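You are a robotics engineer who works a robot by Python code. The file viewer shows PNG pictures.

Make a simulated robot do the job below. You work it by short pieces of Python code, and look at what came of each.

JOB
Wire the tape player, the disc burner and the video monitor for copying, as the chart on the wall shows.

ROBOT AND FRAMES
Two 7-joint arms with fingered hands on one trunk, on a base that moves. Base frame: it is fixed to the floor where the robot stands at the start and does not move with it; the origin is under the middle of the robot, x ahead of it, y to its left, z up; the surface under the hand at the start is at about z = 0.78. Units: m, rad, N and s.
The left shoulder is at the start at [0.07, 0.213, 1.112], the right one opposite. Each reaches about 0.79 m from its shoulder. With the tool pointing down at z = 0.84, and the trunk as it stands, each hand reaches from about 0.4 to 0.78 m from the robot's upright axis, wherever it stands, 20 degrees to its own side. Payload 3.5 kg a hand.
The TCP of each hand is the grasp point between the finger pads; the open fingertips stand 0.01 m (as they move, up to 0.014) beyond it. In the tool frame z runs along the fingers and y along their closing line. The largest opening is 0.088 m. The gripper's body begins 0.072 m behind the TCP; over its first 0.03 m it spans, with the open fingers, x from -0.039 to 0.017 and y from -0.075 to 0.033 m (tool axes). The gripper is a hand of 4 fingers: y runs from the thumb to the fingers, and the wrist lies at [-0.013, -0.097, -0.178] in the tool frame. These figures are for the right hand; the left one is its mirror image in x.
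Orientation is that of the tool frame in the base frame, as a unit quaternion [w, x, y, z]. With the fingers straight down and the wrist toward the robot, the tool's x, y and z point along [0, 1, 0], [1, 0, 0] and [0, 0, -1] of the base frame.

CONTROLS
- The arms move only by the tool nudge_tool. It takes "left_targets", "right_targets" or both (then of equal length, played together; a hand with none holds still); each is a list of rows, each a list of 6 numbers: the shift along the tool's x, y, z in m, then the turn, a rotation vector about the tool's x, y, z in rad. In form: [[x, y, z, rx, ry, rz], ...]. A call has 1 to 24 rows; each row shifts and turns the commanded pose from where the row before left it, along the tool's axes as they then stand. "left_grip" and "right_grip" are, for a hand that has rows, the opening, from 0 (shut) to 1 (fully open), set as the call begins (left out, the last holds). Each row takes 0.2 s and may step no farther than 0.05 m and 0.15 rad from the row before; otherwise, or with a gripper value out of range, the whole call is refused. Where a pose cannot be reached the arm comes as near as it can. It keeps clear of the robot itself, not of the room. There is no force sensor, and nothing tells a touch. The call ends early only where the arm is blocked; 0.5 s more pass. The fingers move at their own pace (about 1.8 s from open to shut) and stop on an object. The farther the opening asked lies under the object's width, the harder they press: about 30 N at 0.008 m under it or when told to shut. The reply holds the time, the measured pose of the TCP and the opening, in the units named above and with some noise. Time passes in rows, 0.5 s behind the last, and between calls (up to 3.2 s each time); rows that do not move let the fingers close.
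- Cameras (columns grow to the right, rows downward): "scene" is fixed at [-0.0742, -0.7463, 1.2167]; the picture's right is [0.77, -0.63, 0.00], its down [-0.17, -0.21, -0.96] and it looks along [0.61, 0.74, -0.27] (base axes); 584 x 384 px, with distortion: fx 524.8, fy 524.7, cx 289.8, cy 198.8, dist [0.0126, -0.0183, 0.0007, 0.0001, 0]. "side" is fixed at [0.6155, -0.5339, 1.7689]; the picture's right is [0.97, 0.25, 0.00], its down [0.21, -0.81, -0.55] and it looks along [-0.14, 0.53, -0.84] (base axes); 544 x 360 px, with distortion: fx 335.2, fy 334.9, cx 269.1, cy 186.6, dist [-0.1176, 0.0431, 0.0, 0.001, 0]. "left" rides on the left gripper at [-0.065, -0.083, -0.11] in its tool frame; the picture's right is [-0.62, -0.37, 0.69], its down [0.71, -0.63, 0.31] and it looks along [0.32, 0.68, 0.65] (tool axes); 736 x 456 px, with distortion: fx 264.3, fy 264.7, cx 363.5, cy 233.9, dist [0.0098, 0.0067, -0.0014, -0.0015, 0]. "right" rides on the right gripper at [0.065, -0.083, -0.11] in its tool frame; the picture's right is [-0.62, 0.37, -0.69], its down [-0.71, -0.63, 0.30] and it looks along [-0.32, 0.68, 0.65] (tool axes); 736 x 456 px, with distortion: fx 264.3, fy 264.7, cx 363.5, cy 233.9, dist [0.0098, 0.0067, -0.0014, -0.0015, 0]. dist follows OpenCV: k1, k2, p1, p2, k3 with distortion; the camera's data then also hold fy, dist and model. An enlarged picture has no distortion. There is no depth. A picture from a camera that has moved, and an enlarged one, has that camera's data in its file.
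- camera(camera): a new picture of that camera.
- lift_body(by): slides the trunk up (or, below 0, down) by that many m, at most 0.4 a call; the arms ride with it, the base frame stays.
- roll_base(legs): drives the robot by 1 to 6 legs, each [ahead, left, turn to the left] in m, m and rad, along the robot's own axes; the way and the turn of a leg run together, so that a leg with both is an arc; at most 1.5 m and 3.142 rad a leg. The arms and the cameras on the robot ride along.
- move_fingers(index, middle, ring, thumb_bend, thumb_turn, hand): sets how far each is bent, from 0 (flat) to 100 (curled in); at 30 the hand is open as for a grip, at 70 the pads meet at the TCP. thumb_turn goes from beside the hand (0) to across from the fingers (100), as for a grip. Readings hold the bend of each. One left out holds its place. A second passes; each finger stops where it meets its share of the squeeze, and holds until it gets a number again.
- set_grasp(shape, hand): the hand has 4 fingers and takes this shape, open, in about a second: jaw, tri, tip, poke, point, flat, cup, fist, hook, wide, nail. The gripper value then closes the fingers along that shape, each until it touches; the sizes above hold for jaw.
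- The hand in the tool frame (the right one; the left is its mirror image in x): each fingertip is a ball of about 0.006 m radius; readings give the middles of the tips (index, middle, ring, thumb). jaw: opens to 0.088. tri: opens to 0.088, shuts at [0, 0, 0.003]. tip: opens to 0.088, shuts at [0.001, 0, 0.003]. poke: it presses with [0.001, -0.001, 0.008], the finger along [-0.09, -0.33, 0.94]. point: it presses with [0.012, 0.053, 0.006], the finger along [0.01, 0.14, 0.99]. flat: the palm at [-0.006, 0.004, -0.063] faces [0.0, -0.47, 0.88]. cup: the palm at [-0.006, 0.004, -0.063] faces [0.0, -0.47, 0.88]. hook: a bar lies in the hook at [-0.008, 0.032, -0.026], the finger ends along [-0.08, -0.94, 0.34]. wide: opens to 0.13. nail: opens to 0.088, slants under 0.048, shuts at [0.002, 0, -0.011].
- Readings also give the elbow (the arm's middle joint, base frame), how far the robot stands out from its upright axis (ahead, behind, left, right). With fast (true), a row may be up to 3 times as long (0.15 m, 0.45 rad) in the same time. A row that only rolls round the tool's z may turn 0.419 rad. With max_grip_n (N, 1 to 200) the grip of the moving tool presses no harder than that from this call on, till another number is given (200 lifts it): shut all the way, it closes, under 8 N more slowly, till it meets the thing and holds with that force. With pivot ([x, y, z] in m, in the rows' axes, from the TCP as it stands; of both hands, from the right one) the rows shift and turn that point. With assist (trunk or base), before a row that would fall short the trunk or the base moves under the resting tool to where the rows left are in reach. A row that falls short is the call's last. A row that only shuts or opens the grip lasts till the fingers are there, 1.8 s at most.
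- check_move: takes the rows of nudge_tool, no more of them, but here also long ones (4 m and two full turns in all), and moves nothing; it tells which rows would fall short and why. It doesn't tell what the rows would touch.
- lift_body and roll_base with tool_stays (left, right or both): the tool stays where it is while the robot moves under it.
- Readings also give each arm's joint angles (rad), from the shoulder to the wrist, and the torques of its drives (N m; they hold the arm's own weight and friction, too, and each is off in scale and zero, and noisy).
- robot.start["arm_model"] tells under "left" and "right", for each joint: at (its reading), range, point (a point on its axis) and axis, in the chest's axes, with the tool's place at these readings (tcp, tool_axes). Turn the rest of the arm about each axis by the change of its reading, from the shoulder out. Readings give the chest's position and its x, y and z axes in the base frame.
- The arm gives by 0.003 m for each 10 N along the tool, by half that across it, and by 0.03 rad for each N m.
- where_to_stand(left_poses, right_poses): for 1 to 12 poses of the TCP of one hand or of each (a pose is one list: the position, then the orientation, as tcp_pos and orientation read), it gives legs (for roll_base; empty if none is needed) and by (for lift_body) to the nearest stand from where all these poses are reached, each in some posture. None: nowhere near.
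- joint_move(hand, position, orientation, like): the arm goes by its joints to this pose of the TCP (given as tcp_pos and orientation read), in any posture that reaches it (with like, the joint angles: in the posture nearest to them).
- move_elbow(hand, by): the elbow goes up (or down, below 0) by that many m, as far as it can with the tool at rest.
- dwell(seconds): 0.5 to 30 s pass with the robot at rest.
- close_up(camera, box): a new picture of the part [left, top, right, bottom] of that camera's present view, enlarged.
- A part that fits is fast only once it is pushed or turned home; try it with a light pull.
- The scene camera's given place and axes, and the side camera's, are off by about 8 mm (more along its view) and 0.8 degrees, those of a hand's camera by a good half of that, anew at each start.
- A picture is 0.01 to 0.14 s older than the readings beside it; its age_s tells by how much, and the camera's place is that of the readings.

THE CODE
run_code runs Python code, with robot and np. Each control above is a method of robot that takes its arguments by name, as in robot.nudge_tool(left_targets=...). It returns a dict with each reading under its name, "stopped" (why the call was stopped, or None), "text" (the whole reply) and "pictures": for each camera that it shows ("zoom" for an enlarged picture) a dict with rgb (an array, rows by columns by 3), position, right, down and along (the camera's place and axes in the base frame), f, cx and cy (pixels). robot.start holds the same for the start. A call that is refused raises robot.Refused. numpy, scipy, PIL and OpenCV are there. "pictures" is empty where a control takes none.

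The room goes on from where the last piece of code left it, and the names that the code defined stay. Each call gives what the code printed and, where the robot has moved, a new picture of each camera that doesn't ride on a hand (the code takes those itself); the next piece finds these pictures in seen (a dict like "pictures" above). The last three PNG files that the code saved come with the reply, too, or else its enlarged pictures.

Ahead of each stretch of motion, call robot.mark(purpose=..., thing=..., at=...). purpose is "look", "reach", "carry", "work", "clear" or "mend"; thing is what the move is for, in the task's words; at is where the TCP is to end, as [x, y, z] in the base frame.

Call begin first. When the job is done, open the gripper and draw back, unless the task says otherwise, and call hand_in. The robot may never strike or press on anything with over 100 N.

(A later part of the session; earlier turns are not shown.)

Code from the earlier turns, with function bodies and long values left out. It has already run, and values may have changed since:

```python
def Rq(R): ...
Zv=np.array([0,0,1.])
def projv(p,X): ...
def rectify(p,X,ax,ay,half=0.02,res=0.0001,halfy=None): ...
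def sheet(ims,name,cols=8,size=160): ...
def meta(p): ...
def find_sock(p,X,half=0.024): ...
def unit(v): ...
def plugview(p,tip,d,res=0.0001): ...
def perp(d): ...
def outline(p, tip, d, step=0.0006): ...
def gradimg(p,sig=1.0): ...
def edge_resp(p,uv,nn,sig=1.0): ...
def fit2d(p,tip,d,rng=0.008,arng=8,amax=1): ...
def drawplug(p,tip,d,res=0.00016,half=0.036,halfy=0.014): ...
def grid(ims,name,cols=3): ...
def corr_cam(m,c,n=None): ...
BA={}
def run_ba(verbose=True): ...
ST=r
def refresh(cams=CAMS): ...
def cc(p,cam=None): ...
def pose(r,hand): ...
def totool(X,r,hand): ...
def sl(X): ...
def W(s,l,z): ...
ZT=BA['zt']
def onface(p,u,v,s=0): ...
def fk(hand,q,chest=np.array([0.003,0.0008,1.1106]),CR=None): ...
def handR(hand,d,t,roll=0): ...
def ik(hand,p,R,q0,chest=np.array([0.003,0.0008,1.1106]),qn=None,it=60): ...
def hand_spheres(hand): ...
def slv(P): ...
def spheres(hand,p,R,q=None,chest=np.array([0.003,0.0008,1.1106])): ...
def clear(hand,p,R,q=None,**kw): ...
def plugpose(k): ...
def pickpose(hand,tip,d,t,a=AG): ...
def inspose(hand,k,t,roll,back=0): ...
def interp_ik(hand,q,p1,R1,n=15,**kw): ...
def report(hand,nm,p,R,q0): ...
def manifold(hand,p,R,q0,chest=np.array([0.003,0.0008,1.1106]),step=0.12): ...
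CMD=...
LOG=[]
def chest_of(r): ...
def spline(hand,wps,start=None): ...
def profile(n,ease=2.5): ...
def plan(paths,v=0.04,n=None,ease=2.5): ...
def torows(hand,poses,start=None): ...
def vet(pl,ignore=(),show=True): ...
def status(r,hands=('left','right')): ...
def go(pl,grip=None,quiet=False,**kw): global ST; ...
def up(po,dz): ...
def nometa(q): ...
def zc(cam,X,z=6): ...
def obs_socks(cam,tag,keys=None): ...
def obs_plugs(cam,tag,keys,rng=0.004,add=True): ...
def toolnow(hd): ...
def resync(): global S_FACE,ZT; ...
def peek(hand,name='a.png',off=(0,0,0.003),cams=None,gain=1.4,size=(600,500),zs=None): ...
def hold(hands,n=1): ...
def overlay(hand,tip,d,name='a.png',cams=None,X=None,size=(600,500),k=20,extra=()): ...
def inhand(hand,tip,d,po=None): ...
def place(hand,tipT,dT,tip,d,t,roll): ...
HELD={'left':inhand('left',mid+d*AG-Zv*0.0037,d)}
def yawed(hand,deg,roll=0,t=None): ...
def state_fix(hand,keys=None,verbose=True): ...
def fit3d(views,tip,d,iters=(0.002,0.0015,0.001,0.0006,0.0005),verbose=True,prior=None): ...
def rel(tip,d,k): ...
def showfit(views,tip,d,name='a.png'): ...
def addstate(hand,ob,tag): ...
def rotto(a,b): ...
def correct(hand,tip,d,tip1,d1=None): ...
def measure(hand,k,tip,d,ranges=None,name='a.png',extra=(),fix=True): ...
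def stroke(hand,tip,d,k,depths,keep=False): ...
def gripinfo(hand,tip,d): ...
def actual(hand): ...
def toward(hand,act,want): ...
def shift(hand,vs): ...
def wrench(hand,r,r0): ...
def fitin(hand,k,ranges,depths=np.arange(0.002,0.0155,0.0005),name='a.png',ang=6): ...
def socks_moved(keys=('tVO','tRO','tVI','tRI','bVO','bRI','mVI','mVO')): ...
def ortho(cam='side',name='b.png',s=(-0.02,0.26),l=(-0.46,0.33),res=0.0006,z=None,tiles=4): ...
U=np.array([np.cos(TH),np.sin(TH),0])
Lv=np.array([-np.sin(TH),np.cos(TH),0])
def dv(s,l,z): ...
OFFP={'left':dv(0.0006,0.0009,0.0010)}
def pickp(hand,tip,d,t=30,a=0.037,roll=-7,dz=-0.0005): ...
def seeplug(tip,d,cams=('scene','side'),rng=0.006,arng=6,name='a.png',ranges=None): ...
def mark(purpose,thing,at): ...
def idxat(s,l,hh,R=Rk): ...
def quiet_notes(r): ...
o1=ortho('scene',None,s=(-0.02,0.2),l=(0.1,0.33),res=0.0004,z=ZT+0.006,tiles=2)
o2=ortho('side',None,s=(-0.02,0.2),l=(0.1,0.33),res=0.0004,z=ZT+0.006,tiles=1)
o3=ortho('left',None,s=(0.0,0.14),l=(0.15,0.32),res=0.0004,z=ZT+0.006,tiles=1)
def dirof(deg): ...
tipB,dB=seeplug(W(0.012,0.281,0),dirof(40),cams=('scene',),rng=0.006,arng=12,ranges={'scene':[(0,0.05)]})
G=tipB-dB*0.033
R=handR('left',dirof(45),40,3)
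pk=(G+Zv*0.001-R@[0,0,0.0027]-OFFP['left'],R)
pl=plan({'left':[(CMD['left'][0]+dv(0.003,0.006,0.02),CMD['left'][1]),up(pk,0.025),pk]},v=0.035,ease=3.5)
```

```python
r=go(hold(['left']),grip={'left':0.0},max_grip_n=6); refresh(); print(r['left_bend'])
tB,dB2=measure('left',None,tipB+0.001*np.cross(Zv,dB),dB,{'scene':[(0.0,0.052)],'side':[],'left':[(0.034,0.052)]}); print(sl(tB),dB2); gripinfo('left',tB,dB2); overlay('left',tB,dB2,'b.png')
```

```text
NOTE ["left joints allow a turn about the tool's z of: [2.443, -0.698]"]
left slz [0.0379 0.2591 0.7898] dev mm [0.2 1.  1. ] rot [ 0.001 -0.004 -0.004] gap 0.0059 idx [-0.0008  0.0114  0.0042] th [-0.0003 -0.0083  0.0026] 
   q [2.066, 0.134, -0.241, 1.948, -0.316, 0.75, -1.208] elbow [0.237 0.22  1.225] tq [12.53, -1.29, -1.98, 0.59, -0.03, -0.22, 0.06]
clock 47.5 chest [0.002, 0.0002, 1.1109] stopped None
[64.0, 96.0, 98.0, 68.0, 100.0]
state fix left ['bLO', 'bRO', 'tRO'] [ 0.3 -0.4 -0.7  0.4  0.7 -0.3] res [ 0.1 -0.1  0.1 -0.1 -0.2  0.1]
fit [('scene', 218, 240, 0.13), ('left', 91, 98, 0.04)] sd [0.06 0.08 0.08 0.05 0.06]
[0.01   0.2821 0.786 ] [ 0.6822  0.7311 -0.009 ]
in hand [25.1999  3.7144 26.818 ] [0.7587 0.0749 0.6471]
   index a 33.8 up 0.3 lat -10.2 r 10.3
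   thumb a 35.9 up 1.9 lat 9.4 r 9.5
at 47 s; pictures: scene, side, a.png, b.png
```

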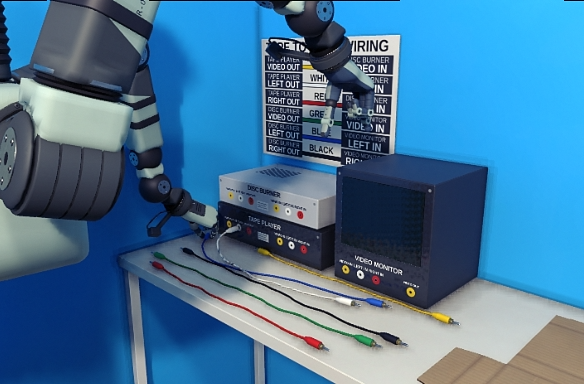

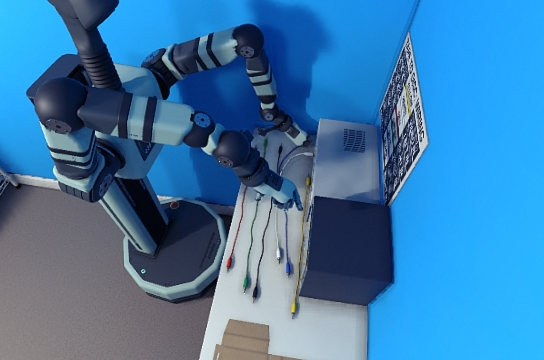

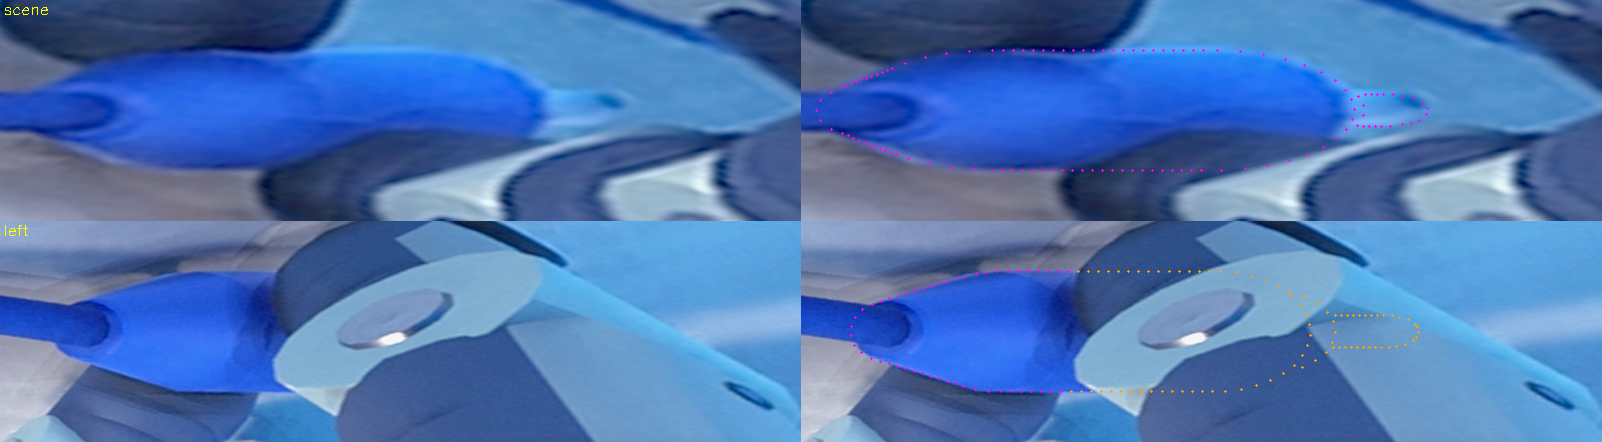

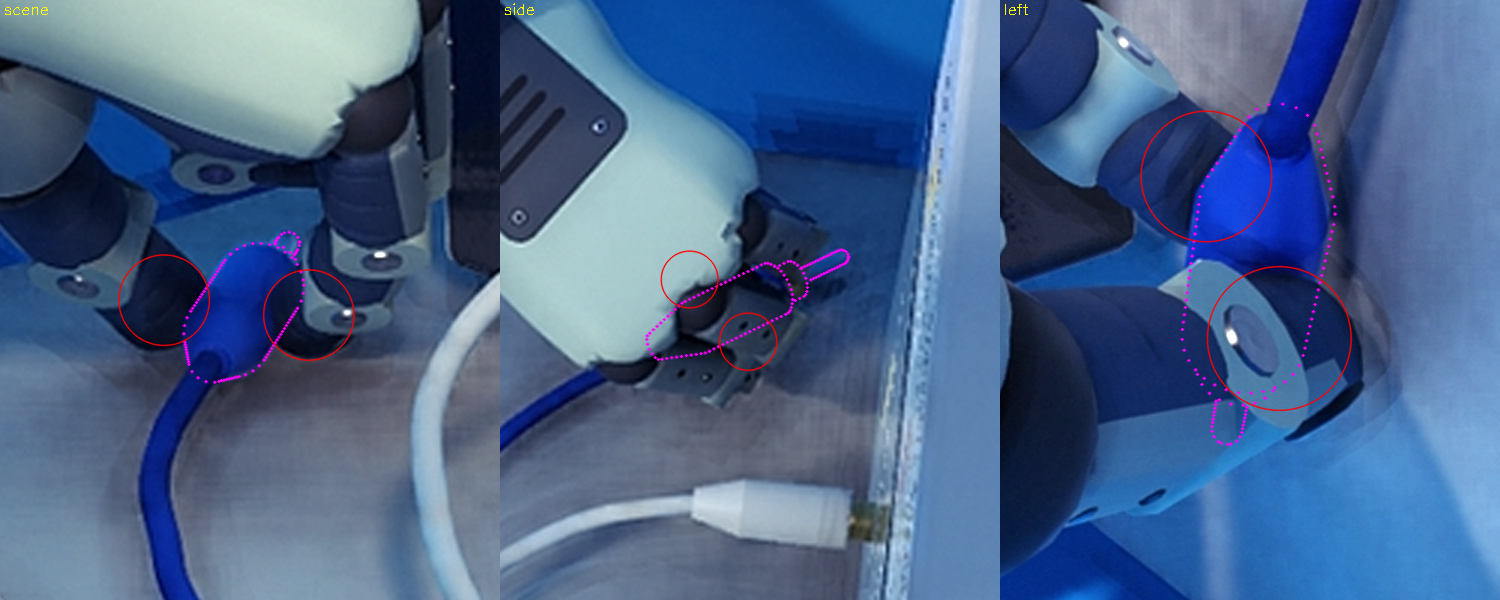

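```python
def go(pl,grip=None,quiet=False,**kw):
    global ST
    n=len(next(iter(pl.values())))
    for i0 in range(0,n,24):
        a={}
        for hd,poses in pl.items():
            a[hd+'_targets']=torows(hd,poses[i0:i0+24])
            if grip and hd in grip: a[hd+'_grip']=float(grip[hd])
        r=robot.nudge_tool(**a,**kw); ST=r
        for hd,poses in pl.items(): CMD[hd]=list(poses[i0:i0+24][-1])
        LOG.append((dict(CMD),{k:v for k,v in r.items() if k!='pictures'}))
        extra=[l for l in r['text'].split('\n') if not l.startswith(('left_','right_','clock','trunk','robot x','stands','chest','left joints allow','right joints allow'))]
        if extra: print('NOTE',extra)
        if r['stopped']: print('STOPPED',r['stopped']); raise RuntimeError('stopped')
    if not quiet: status(r,list(pl))
    return r
R=handR('left',dirof(76),38,3); G=W(0.068,0.271,ZT+0.008); pk=(G-R@[0,0,0.0027]-OFFP['left'],R)
mid=((CMD['left'][0]+pk[0])/2+Zv*0.006,handR('left',dirof(60),39,3))
mark('carry','left plug of the blue lead, out of the way',pk[0])
pl=plan({'left':[mid,pk]},v=0.03); vet(pl); r=go(pl,quiet=True)
mark('clear','left plug of the blue lead',pk[0]+Zv*0.03)
pl=plan({'left':[(pk[0]+dv(0.008,-0.008,0.028),R)]},v=0.016)
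r=go({'left':hold(['left'],2)['left']+pl['left']},grip={'left':0.25},max_grip_n=30); refresh()
tipB,dB=seeplug(G+dirof(72)*0.035,dirof(72),cams=('scene','left'),rng=0.008,arng=14)
tipR,dR=seeplug(*plugpose('red_L'),cams=('scene',),rng=0.003,arng=4,name='b.png')
```

```text
left 9 rows; ikerr 0.0001 q [ 2.05  0.06  0.1   1.94  0.62  0.6  -0.27] {'tape': (12, 9, 0), 'burner': (25, 13, 0), 'wallL': (21, 22, 0), 'table': (1, 0, 0)} | ['every row is in reach']
left slz [0.0758 0.2609 0.8182] dev mm [0.1 0.5 0.3] rot [ 0.005 -0.001 -0.002] gap 0.0209 idx [-0.0005  0.0184  0.0043] th [-0.0001 -0.0185  0.0032] 
   q [2.147, 0.058, 0.133, 2.046, 0.67, 0.588, -0.236] elbow [0.244 0.19  1.249] tq [13.96, -0.86, -0.65, -0.81, 0.51, 0.32, -0.03]
clock 51.9 chest [0.0031, -0.0003, 1.1122] stopped None
plug tip [0.0554 0.3029 0.7867] yaw 65.4 moved [-0.6  0.9 -6.6] score 3.86
plug tip [0.2197 0.2202 0.7867] yaw 89.2 moved [ 0.3 -0.2 -0.8] score 3.98
at 52 s; pictures: scene, side, a.png, b.png
```

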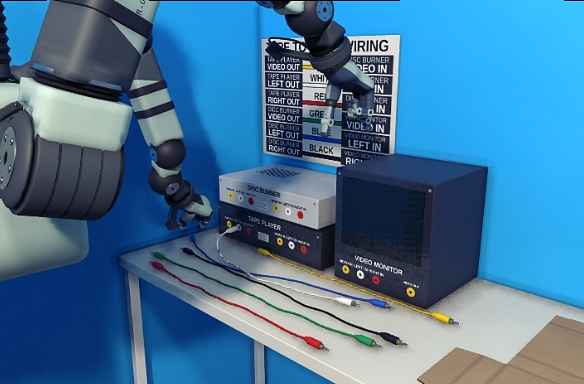

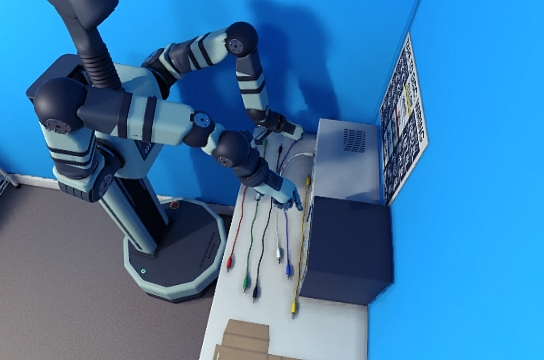

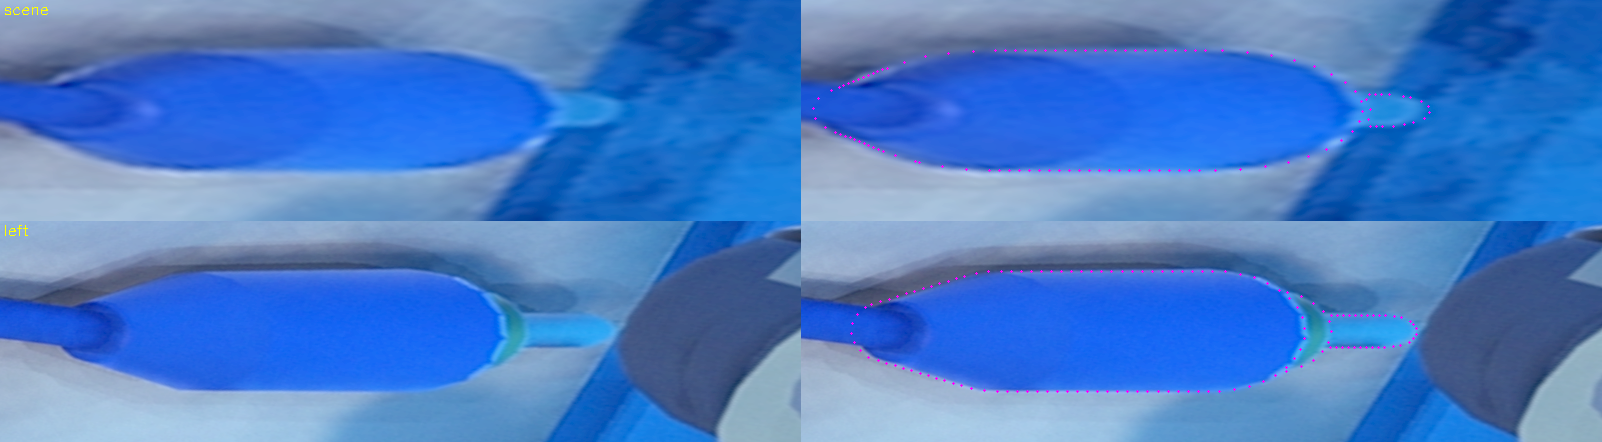

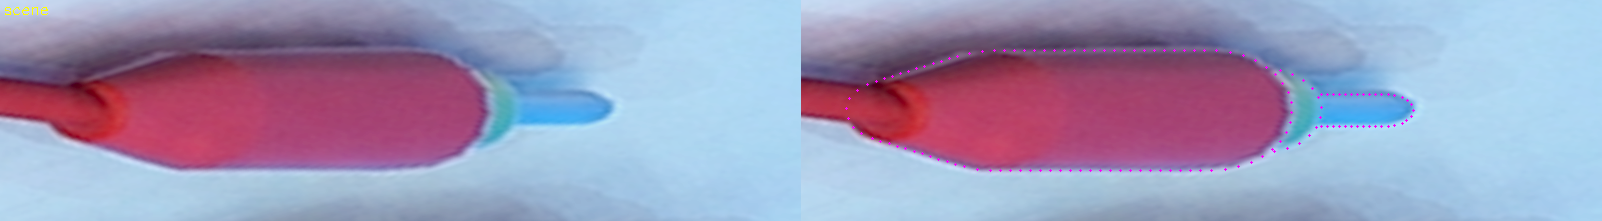

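```python
def pickp(hand,tip,d,t=38,a=0.0365,roll=2,dz=0.0008):
    R=handR(hand,d,t,roll); G=tip-d*a; G[2]=ZT+0.006+dz
    return G-R@np.array([0,0,0.0027])-OFFP.get(hand,0),R
pk=pickp('left',tipR,dR); print(sl(pk[0]))
pl=plan({'left':[((CMD['left'][0]+pk[0])/2+Zv*0.035,handR('left',dirof(84),38,2)),up(pk,0.025),pk]},v=0.04,ease=3.5); vet(pl)
```

```text
[0.2195 0.1811 0.7887]
left 8 rows; ikerr 0.0001 q [ 1.97 -0.39  0.45  2.28  1.2   0.32  0.78] {'table': (0, 0, 7)} | ['every row is in reach']
at 52 s; pictures: scene, side
```

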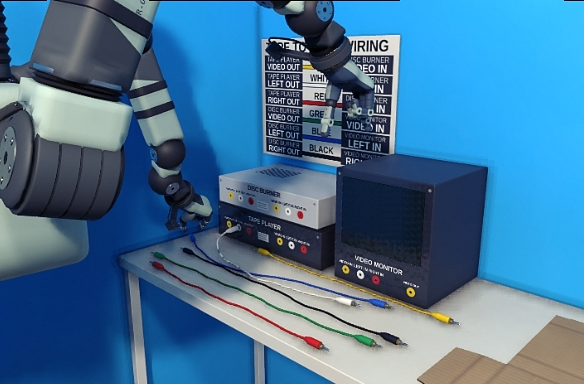

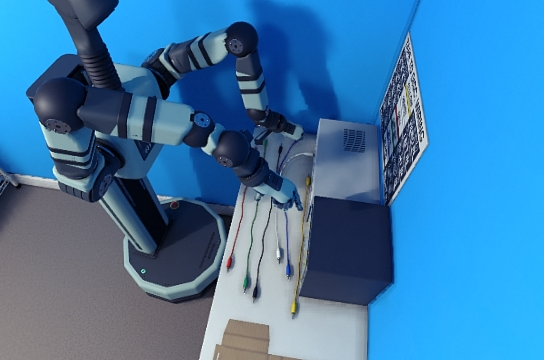

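```python
def approach(hand,vias,pk,h0=0.026,v=0.04,n=None,axis=None):
    ax=Zv if axis is None else axis
    at,Lm=spline(hand,vias+[(pk[0]+ax*(h0+0.012),pk[1]),(pk[0]+ax*h0,pk[1])])
    def prof(n):
        t=np.arange(n)+0.5; vv=np.minimum(1,np.minimum(t/2.5,0.3+(n-t)/3.0)); vv=np.sin(vv*np.pi/2)**1.2; return np.cumsum(vv)/vv.sum()
    if n is None:
        n=2
        while np.diff(np.r_[0,prof(n)]).max()*Lm>v: n+=1
    else: n-=3
    return [at(f) for f in prof(n)]+[(pk[0]+ax*h0*w,pk[1]) for w in (0.55,0.18,0)]
mark('reach','left plug of the red lead',pk[0])
pl={'left':approach('left',[((CMD['left'][0]+pk[0])/2+Zv*0.035,handR('left',dirof(84),38,2))],pk)}; vet(pl)
r=go(pl); refresh(); overlay('left',tipR,dR); gripinfo('left',tipR,dR)
```

```text
left 9 rows; ikerr 0.0001 q [ 1.98 -0.4   0.44  2.28  1.18  0.31  0.78] {'table': (0, 0, 8)} | ['every row is in reach']
left slz [0.2197 0.1788 0.7881] dev mm [ 0.2 -2.4 -0.6] rot [ 0.005 -0.006 -0.004] gap 0.0209 idx [0.0002 0.017  0.0041] th [-0.0001 -0.0185  0.0032] 
   q [1.946, -0.368, 0.485, 2.292, 1.269, 0.323, 0.805] elbow [0.267 0.055 1.186] tq [9.47, 1.16, -0.44, 1.79, 0.08, 0.03, 0.07]
clock 54.2 chest [0.0027, -0.0009, 1.1137] stopped None
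in hand [30.457   1.274  27.5416] [ 0.7858 -0.0038  0.6185]
   index a 38.3 up -0.3 lat -15.6 r 15.6
   thumb a 39.0 up 0.2 lat 19.9 r 19.9
at 54 s; pictures: scene, side, a.png
```

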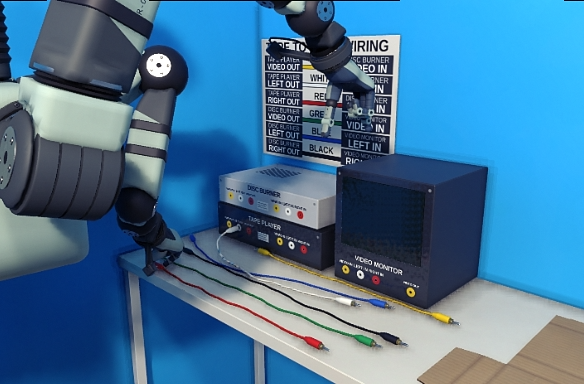

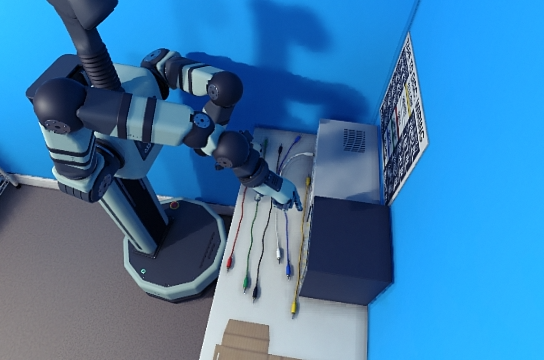

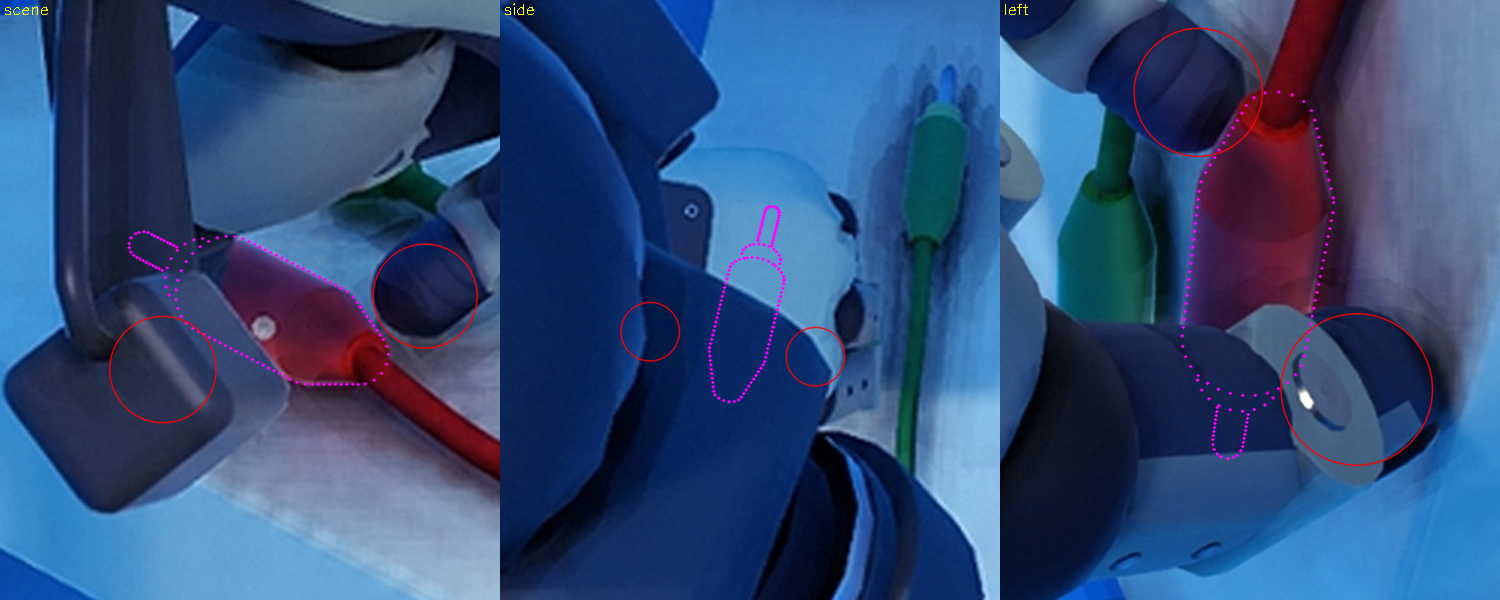

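```python
r=go(shift('left',[dv(-0.001,0.0025,0.0014),dv(-0.001,0.0025,0.0007),dv(-0.001,0.0025,0.0007),dv(-0.001,0.0025,0.0007),dv(-0.001,0.0025,0.0007)]),grip={'left':0.0},max_grip_n=6); refresh(); print(r['left_bend'])
tR,dR2=measure('left',None,tipR,dR,{'scene':[(0.036,0.052)],'side':[],'left':[(0.036,0.052)]}); print(sl(tR),dR2); HELD['left']=gripinfo('left',tR,dR2); overlay('left',tR,dR2,'b.png')
```

```text
left slz [0.2196 0.1802 0.7912] dev mm [ 1.1 -3.5  1.8] rot [ 0.002 -0.009 -0.005] gap 0.0045 idx [-0.0006  0.0099  0.0037] th [-0.0005 -0.0095  0.0031] 
   q [1.95, -0.361, 0.48, 2.297, 1.265, 0.332, 0.801] elbow [0.265 0.058 1.189] tq [10.67, 1.75, 0.23, 2.36, 0.15, -0.05, 0.04]
clock 55.7 chest [0.0031, -0.0005, 1.1136] stopped None
[65.0, 97.0, 99.0, 67.0, 100.0]
state fix left ['bVO', 'bLO', 'bRO', 'tVO', 'tRO'] [-0.2  0.1 -0.3  0.3  0.8  0.4] res [ 0.2  0.2  0.1 -0.1 -0.1 -0.4 -0.1  0.1  0.1  0.3]
fit [('scene', 79, 89, 0.11), ('left', 82, 89, 0.07)] sd [0.56 0.29 0.46 0.35 0.29]
[0.22   0.2207 0.785 ] [-0.0894  0.9951 -0.0427]
in hand [26.8607  0.097  28.071 ] [0.7595 0.004  0.6505]
   index a 36.7 up 0.6 lat -10.0 r 10.0
   thumb a 37.1 up 1.2 lat 9.4 r 9.5
at 56 s; pictures: scene, side, a.png, b.png
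```

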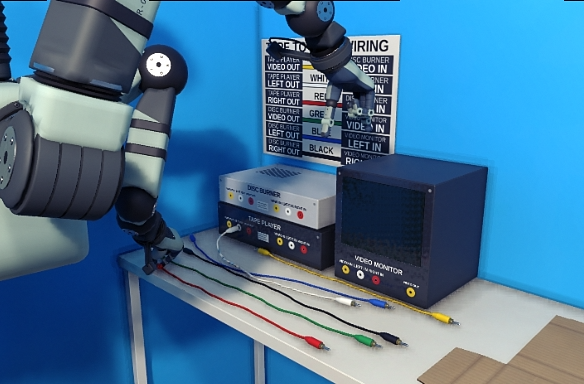

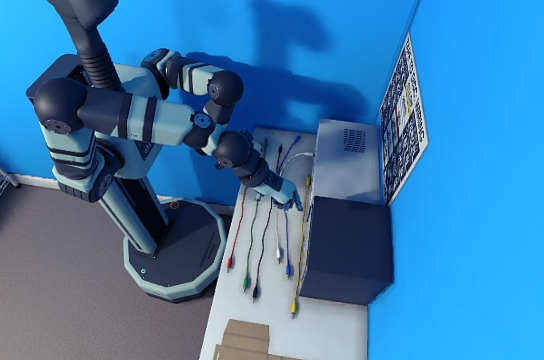

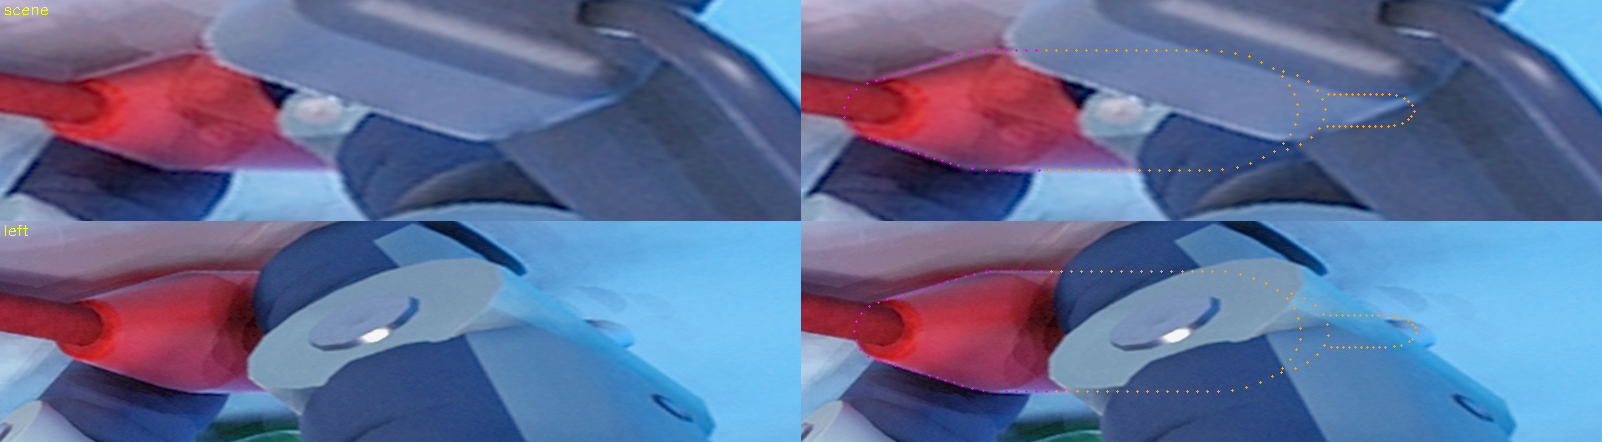

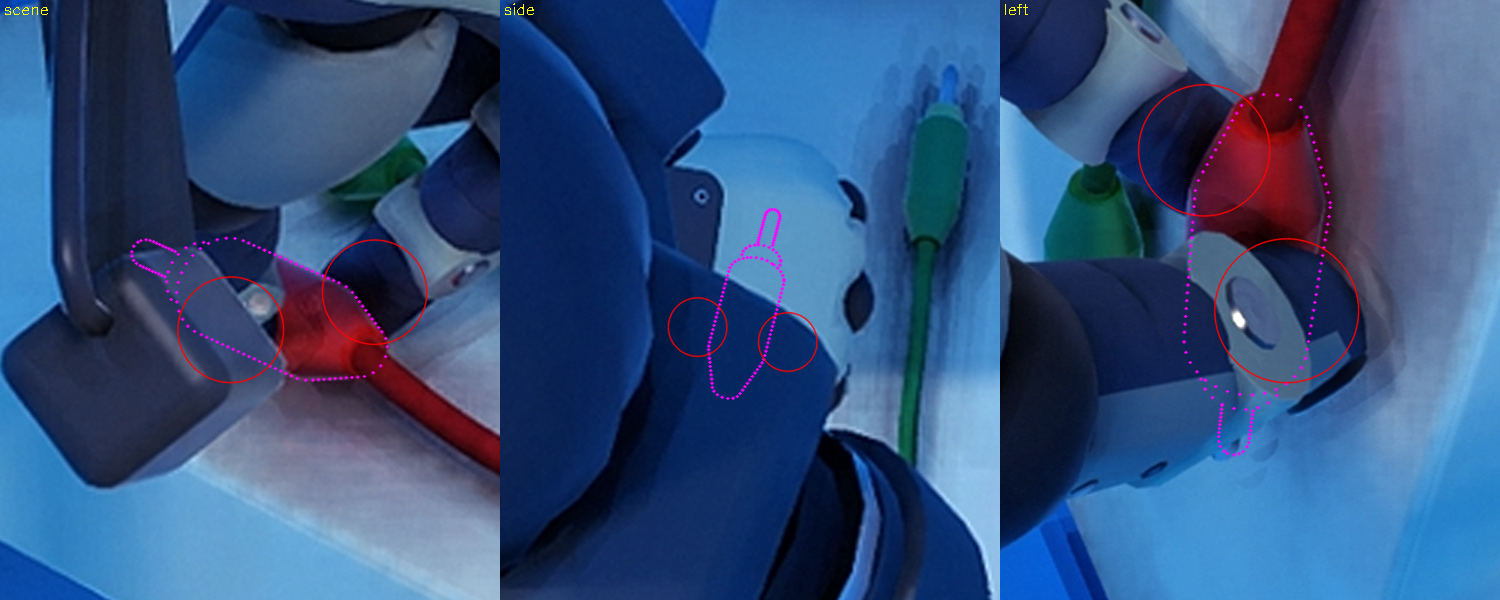

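```python
OFFI={'left':dv(0.0014,0.0005,0.0)}
def prepose(hand,k,t,roll,back=0.006):
    p,R=place(hand,*HELD[hand],BA['sock'][k]-U*back,U,t,roll); return p-OFFI.get(hand,0),R
HELD['left']=(np.array([0.0277,0.0,0.0268]),unit([0.775,0.0,0.632]))
pre=prepose('left','tRO',38,15); print(sl(pre[0]))
p0,R0_=CMD['left']
wps=[(p0+dv(0,0,0.03),R0_),(W(0.185,0.165,ZT+0.125),yawed('left',72,4,38)),(W(0.11,0.148,ZT+0.11),yawed('left',32,10,38)),(pre[0]+dv(0.018,0,0.014),pre[1]),pre]
pl=plan({'left':wps},v=0.04); vet(pl)
```

```text
[0.043  0.1422 0.8238]
left 18 rows; ikerr 0.0001 q [ 2.07  0.69  0.48  1.91  0.11  0.2  -2.3 ] {'tape': (33, 9, 17), 'burner': (34, 9, 17), 'wallL': (-109, 23, 14), 'table': (10, 0, 0)} | ['every row is in reach']
at 56 s; pictures: scene, side
```

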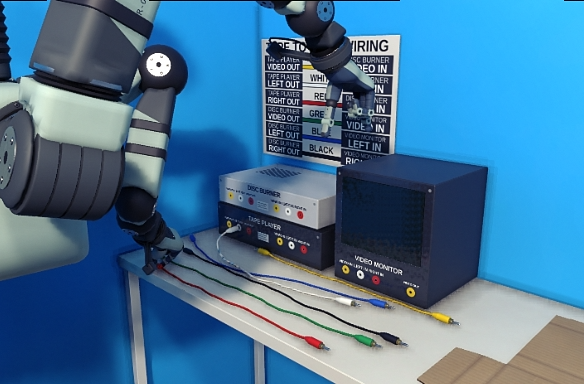

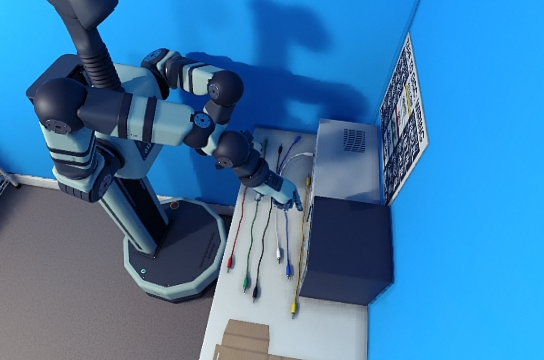

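```python
def posture(hand,p,R,elbow_l,q0=None):
    q0=np.array(ST[hand+'_joint angles']) if q0 is None else q0; ch=chest_of(ST)
    qs=manifold(hand,p,R,q0,ch,step=0.08)
    for _ in range(3):
        q=min(qs,key=lambda q:abs(sl(fk(hand,q,ch)[2][3])[1]-elbow_l)); qs=manifold(hand,p,R,q,ch,step=0.04)
    return q
def vetj(hand,q0,q1,n=12):
    ch=chest_of(ST); worst={}; path=[]
    for w in np.linspace(0,1,n+1):
        q=q0+(q1-q0)*w; p,R,pts,_=fk(hand,q,ch); path.append(np.r_[sl(p),np.degrees(np.arcsin((R@HELD[hand][1])[2])) if hand in HELD else 0])
        for k,c in clear(hand,p,R,q,chest=ch).items():
            if c[0]<worst.get(k,(999,))[0]: worst[k]=(*c,round(w,2))
    print('q1',q1.round(2),{k:c for k,c in worst.items() if c[0]<45}); print(np.array(path)[::2].round(3))
def ikpath(hand,poses,q=None):
    q=np.array(ST[hand+'_joint angles']) if q is None else q
    for p,R in poses: q,e=ik(hand,p,R,q,chest_of(ST))
    return q
pl1=plan({'left':[(p0+dv(0,0,0.03),R0_),(W(0.205,0.175,ZT+0.11),yawed('left',84,2,38))]},v=0.04); vet(pl1); qa=ikpath('left',pl1['left'])
via=(pre[0]+dv(0.035,0.002,0.05),pre[1]); qb=posture('left',*via,0.17,np.array(LOG[5][1]['left_joint angles'])); vetj('left',qa,qb)
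qc=interp_ik('left',qb,*pre)[0]; print(qc.round(2),clear('left',*pre,qc))
```

```text
left 4 rows; ikerr 0.0000 q [ 2.34 -0.18  0.67  2.47  1.22  0.22  0.53] {'table': (14, 0, 0)} | ['every row is in reach']
q1 [ 2.34 -0.06 -0.33  2.09 -0.75  0.29 -1.89] {'wallL': (43, 22, np.float64(1.0)), 'table': (16, 0, np.float64(0.5))}
[[  0.205   0.175   0.891  -1.196]
 [  0.218   0.181   0.852  -2.194]
 [  0.217   0.176   0.825  -7.908]
 [  0.2     0.166   0.812 -14.45 ]
 [  0.167   0.155   0.814 -17.039]
 [  0.123   0.147   0.834 -12.189]
 [  0.078   0.144   0.874  -0.   ]]
[ 2.15 -0.04 -0.3   1.89 -0.7   0.3  -1.84] {'tape': (33, 9), 'burner': (34, 9), 'monitor': (217, 13), 'wallL': (46, 22), 'wallB': (241, 9), 'table': (32, 0)}
at 56 s; pictures: scene, side
```

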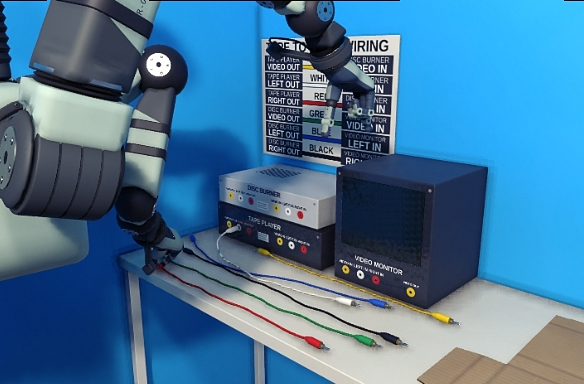

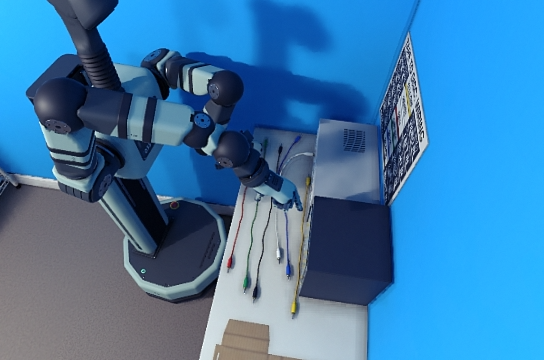

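```python
def trial(hand,wps,show=True):
    poses=plan({hand:wps},v=0.04)[hand]; q=np.array(ST[hand+'_joint angles']); w=999; em=0; ch=chest_of(ST)
    for p,R in poses:
        q,e=ik(hand,p,R,q,ch); w=min(w,clear(hand,p,R,q,chest=ch)['wallL'][0]); em=max(em,e)
    if show: print(len(poses),'rows q',q.round(2),'elbow',sl(fk(hand,q,ch)[2][3]).round(3),'wall',w,'err %.4f'%em)
    return q
for (y1,y2,l2,t2) in [(90,75,0.17,30),(90,85,0.18,20),(80,50,0.16,38),(90,90,0.2,38),(70,45,0.18,20)]:
    trial('left',[(p0+dv(0,0,0.03),R0_),(W(0.18,0.18,ZT+0.11),yawed('left',y1,2,(38+t2)/2)),(W(0.09,l2,ZT+0.10),yawed('left',y2,8,t2)),(pre[0]+dv(0.018,0,0.014),pre[1]),pre])
w1=[(p0+dv(0,0,0.03),R0_),(W(0.19,0.17,ZT+0.115),yawed('left',75,4,38)),(W(0.13,0.155,ZT+0.12),yawed('left',48,9,38))]
qa=trial('left',w1); vetj('left',qa,qb)
```

```text
20 rows q [ 2.15  0.53  0.27  1.91 -0.08  0.2  -2.19] elbow [0.265 0.318 1.231] wall -67 err 0.0000
21 rows q [ 2.14  0.53  0.28  1.91 -0.07  0.2  -2.2 ] elbow [0.266 0.32  1.23 ] wall -69 err 0.0001
18 rows q [ 2.13  0.57  0.32  1.91 -0.03  0.2  -2.22] elbow [0.267 0.328 1.225] wall -78 err 0.0001
22 rows q [ 2.16  0.47  0.21  1.91 -0.14  0.2  -2.16] elbow [0.263 0.305 1.238] wall -51 err 0.0001
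19 rows q [ 2.02  0.75  0.59  1.91  0.2   0.21 -2.35] elbow [0.278 0.369 1.19 ] wall -128 err 0.0102
10 rows q [ 2.38  0.3   0.58  2.35  0.87  0.56 -0.68] elbow [0.291 0.252 1.305] wall 8 err 0.0001
q1 [ 2.34 -0.06 -0.33  2.09 -0.75  0.29 -1.89] {'wallL': (8, 23, np.float64(0.0)), 'table': (44, 0, np.float64(0.58))}
[[ 0.13   0.155  0.901 -1.182]
 [ 0.135  0.153  0.869 -4.518]
 [ 0.134  0.152  0.848 -7.203]
 [ 0.127  0.151  0.838 -8.533]
 [ 0.113  0.15   0.838 -7.92 ]
 [ 0.096  0.148  0.85  -5.049]
 [ 0.078  0.144  0.874 -0.   ]]
at 56 s; pictures: none, as the robot has not moved
```

```python
w1=[(p0+dv(0,0,0.03),R0_),(W(0.18,0.165,ZT+0.135),yawed('left',68,5,38))]
qa=trial('left',w1)
via=(W(0.085,0.146,ZT+0.125),yawed('left',12,13,38)); qb=posture('left',*via,0.165,np.array(LOG[5][1]['left_joint angles'])); vetj('left',qa,qb)
poses=plan({'left':[(pre[0]+dv(0.014,0,0.012),pre[1]),pre]})['left']
qc=interp_ik('left',qb,*pre)[0]; print(qc.round(2),sl(fk('left',qc)[2][3]),clear('left',*pre,qc))
```

```text
7 rows q [2.45 0.01 0.67 2.49 1.13 0.37 0.09] elbow [0.308 0.167 1.326] wall 52 err 0.0000
q1 [ 2.5  -0.07 -0.23  2.18 -0.54  0.32 -1.63] {}
[[  0.18    0.165   0.916  -1.192]
 [  0.186   0.168   0.886  -3.425]
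 [  0.183   0.166   0.866  -6.938]
 [  0.17    0.16    0.857 -10.046]
 [  0.147   0.154   0.86  -10.915]
 [  0.117   0.149   0.876  -8.114]
 [  0.085   0.146   0.906  -1.166]]
[ 2.17  0.02 -0.24  1.89 -0.64  0.28 -1.87] [0.2522 0.1882 1.2532] {'tape': (33, 9), 'burner': (34, 9), 'monitor': (217, 13), 'wallL': (45, 22), 'wallB': (241, 9), 'table': (32, 0)}
at 56 s; pictures: none, as the robot has not moved
```

```python
def jmove(hand,po,like):
    global ST
    r=robot.joint_move(hand=hand,position=[float(x) for x in po[0]],orientation=Rq(po[1]),like=[float(x) for x in like]); ST=r; CMD[hand]=[po[0].copy(),po[1].copy()]
    LOG.append((dict(CMD),{k:v for k,v in r.items() if k!='pictures'}))
    extra=[l for l in r['text'].split('\n') if not l.startswith(('left_','right_','clock','trunk','robot x','stands','chest','left joints allow','right joints allow'))]
    if extra: print('NOTE',extra)
    status(r,[hand])
    if r['stopped']: raise RuntimeError('stopped')
    return r
mark('carry','red lead to tape player RIGHT OUT',pre[0])
w1=[(p0+dv(0,0,0.03),R0_),(W(0.18,0.165,ZT+0.15),yawed('left',68,5,38))]
r=go(plan({'left':w1},v=0.04),max_grip_n=10)
via=(W(0.085,0.146,ZT+0.115),yawed('left',12,13,38)); qb=posture('left',*via,0.165,qb); vetj('left',np.array(ST['left_joint angles']),qb)
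r=jmove('left',via,qb)
OFFI['left']=dv(0,0,0); pre=prepose('left','tRO',38,15,0.007)
pl=plan({'left':[(pre[0]+dv(0.014,0,0.012),pre[1]),pre]},v=0.03); vet(pl)
```

```text
left slz [0.1805 0.1664 0.9305] dev mm [ 0.5  1.4 -0.2] rot [-0.001 -0.004  0.004] gap 0.0032 idx [0.0007 0.0095 0.0031] th [-0.0005 -0.0095  0.0031] 
   q [2.316, 0.229, 0.929, 2.522, 1.464, 0.323, 0.08] elbow [0.284 0.225 1.299] tq [10.99, -0.39, 1.43, -0.1, 0.85, 0.31, 0.07]
clock 58.7 chest [0.0034, 0.001, 1.1113] stopped None
q1 [ 2.47 -0.09 -0.24  2.18 -0.57  0.34 -1.62] {'wallL': (36, 23, np.float64(0.0)), 'table': (40, 0, np.float64(0.58))}
[[  0.183   0.167   0.931  -1.158]
 [  0.2     0.166   0.885  -3.819]
 [  0.204   0.162   0.854  -8.301]
 [  0.193   0.156   0.837 -12.33 ]
 [  0.166   0.151   0.836 -13.501]
 [  0.128   0.148   0.855  -9.945]
 [  0.085   0.146   0.896  -1.161]]
Traceback (most recent call last):
  File "code63", line 15, in <module>
    r=jmove('left',via,qb)
  File "code63", line 4, in jmove
    r=robot.joint_move(hand=hand,position=[float(x) for x in po[0]],orientation=Rq(po[1]),like=[float(x) for x in like]); ST=r; CMD[hand]=[po[0].copy(),po[1].copy()]
Refused: it found no way there; nothing moved
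at 59 s; pictures: scene, side
```

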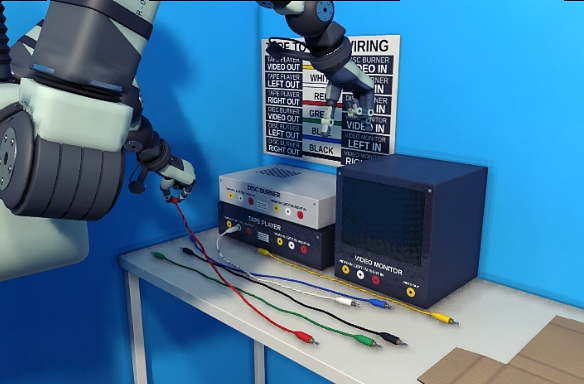

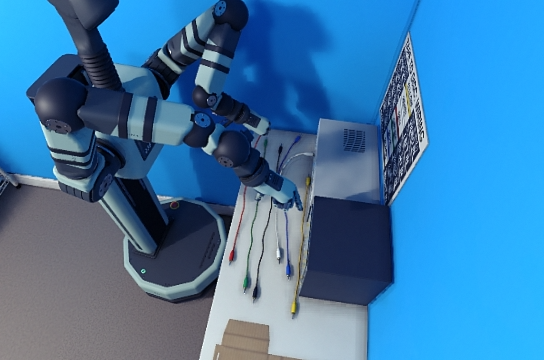

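```python
via=(W(0.125,0.155,ZT+0.115),yawed('left',50,8,38)); qb=posture('left',*via,0.12,np.array([2.3,0,0,2.2,0.2,0.5,-0.7])); vetj('left',np.array(ST['left_joint angles']),qb)
print(sl(fk('left',qb)[2][3]))
q=qb
for po in [(W(0.08,0.146,ZT+0.085),yawed('left',15,13,38)),(pre[0]+dv(0.014,0,0.012),pre[1]),pre]:
    q=interp_ik('left',q,*po)[0]; print(q.round(2),sl(fk('left',q)[2][3]),clear('left',*po,q)['wallL'])
```

```text
q1 [ 2.55 -0.19  0.19  2.34  0.32  0.52 -0.52] {'wallL': (36, 23, np.float64(0.0))}
[[ 0.183  0.167  0.931 -1.158]
 [ 0.186  0.162  0.911 -1.693]
 [ 0.183  0.158  0.896 -2.343]
 [ 0.176  0.157  0.886 -2.855]
 [ 0.164  0.156  0.882 -2.987]
 [ 0.147  0.156  0.885 -2.503]
 [ 0.125  0.155  0.896 -1.185]]
[0.3347 0.1228 1.3341]
[ 2.39  0.16 -0.    2.15 -0.24  0.4  -1.67] [0.2888 0.2275 1.3048] (32, 23)
[ 2.25  0.22 -0.05  1.98 -0.42  0.25 -2.01] [0.2642 0.244  1.269 ] (16, 23)
[ 2.19  0.22 -0.04  1.91 -0.42  0.23 -2.  ] [0.2556 0.2426 1.255 ] (17, 23)
at 59 s; pictures: none, as the robot has not moved
```

```python
via=(W(0.11,0.15,ZT+0.11),yawed('left',34,10,38)); qb=posture('left',*via,0.115,qb); vetj('left',np.array(ST['left_joint angles']),qb)
print(sl(fk('left',qb)[2][3]))
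q=qb
for po in [(W(0.075,0.145,ZT+0.075),yawed('left',10,14,38)),(pre[0]+dv(0.014,0,0.012),pre[1]),pre]:
    q=interp_ik('left',q,*po)[0]; print(q.round(2),sl(fk('left',q)[2][3]),clear('left',*po,q)['wallL'])
```

```text
q1 [ 2.52 -0.26 -0.09  2.31 -0.22  0.55 -1.01] {'wallL': (36, 23, np.float64(0.0))}
[[ 0.183  0.167  0.931 -1.158]
 [ 0.194  0.162  0.896 -2.632]
 [ 0.196  0.159  0.87  -4.744]
 [ 0.189  0.157  0.855 -6.511]
 [ 0.171  0.155  0.852 -6.998]
 [ 0.143  0.153  0.864 -5.4  ]
 [ 0.11   0.15   0.891 -1.174]]
[0.3307 0.1122 1.3266]
[ 2.33 -0.05 -0.21  2.1  -0.54  0.38 -1.68] [0.2802 0.1713 1.2929] (51, 27)
[ 2.22  0.01 -0.25  1.97 -0.65  0.3  -1.89] [0.2604 0.187  1.267 ] (45, 22)
[ 2.17  0.02 -0.24  1.89 -0.64  0.28 -1.87] [0.2522 0.1881 1.2531] (45, 22)
at 59 s; pictures: none, as the robot has not moved
```

```python
r=jmove('left',via,qb)
pl=plan({'left':[(W(0.075,0.145,ZT+0.075),yawed('left',10,14,38)),(pre[0]+dv(0.012,0,0.010),pre[1]),pre]},v=0.035); vet(pl)
assert sl(r['left_elbow'])[1]<0.15
r=go(pl); refresh(); r0=r
p,R=actual('left'); tip,d=p+R@HELD['left'][0],R@HELD['left'][1]; rel(tip,d,'tRO'); overlay('left',tip,d,'b.png')
tip,d=measure('left','tRO',tip,d,{'scene':[(0,0.018),(0.044,0.0512)],'left':[(0.039,0.052)]}); gripinfo('left',tip,d)
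```

```text
left slz [0.1114 0.1493 0.8903] dev mm [ 1.4 -0.7 -0.4] rot [ 0.003 -0.001 -0.001] gap 0.0034 idx [-0.0015  0.0096  0.0044] th [-0.0005 -0.0095  0.0029] 
   q [2.527, -0.199, -0.052, 2.325, -0.162, 0.567, -1.028] elbow [0.328 0.127 1.332] tq [11.84, 1.6, -1.8, -0.73, 0.01, 0.56, 0.06]
clock 61.6 chest [0.0033, 0.0005, 1.1116] stopped None
left 9 rows; ikerr 0.0001 q [ 2.17  0.07 -0.19  1.9  -0.59  0.27 -1.91] {'tape': (33, 9, 8), 'burner': (34, 9, 8), 'table': (32, 0, 8)} | ['every row is in reach']
left slz [0.0429 0.1425 0.8236] dev mm [-0.1  0.3 -0.2] rot [-0.004 -0.002  0.006] gap 0.0034 idx [-0.0015  0.0096  0.0044] th [-0.0005 -0.0095  0.0029] 
   q [2.19, 0.117, -0.152, 1.916, -0.546, 0.269, -1.939] elbow [0.255 0.214 1.258] tq [14.63, -1.64, -0.68, -1.49, -0.72, 0.25, 0.03]
clock 64.5 chest [0.0036, 0.0009, 1.111] stopped None
tip vs tRO (s,l,z) mm [ 5.56  0.15 -0.36] yaw/pitch deg [ 0.2 -0.1]
state fix left ['bRO', 'tVO', 'mVI', 'mLI'] [-0.5 -0.5 -0.8 -0.2  0.4  0.5] res [-0.1 -0.4  0.2  0.1 -0.1  0.  -0.   0.2]
fit [('scene', 137, 145, 0.16), ('side', 133, 138, 0.21), ('left', 59, 77, 0.1)] sd [0.04 0.08 0.06 0.08 0.04]
tip vs tRO (s,l,z) mm [ 6.54  2.61 -0.36] yaw/pitch deg [3.2 1.4]
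in hand [26.5494 -2.3797 26.6761] [ 0.782  -0.0575  0.6207]
   index a 36.4 up 0.0 lat -9.9 r 9.9
   thumb a 35.5 up 1.8 lat 9.2 r 9.4
at 65 s; pictures: scene, side, b.png, a.png
```

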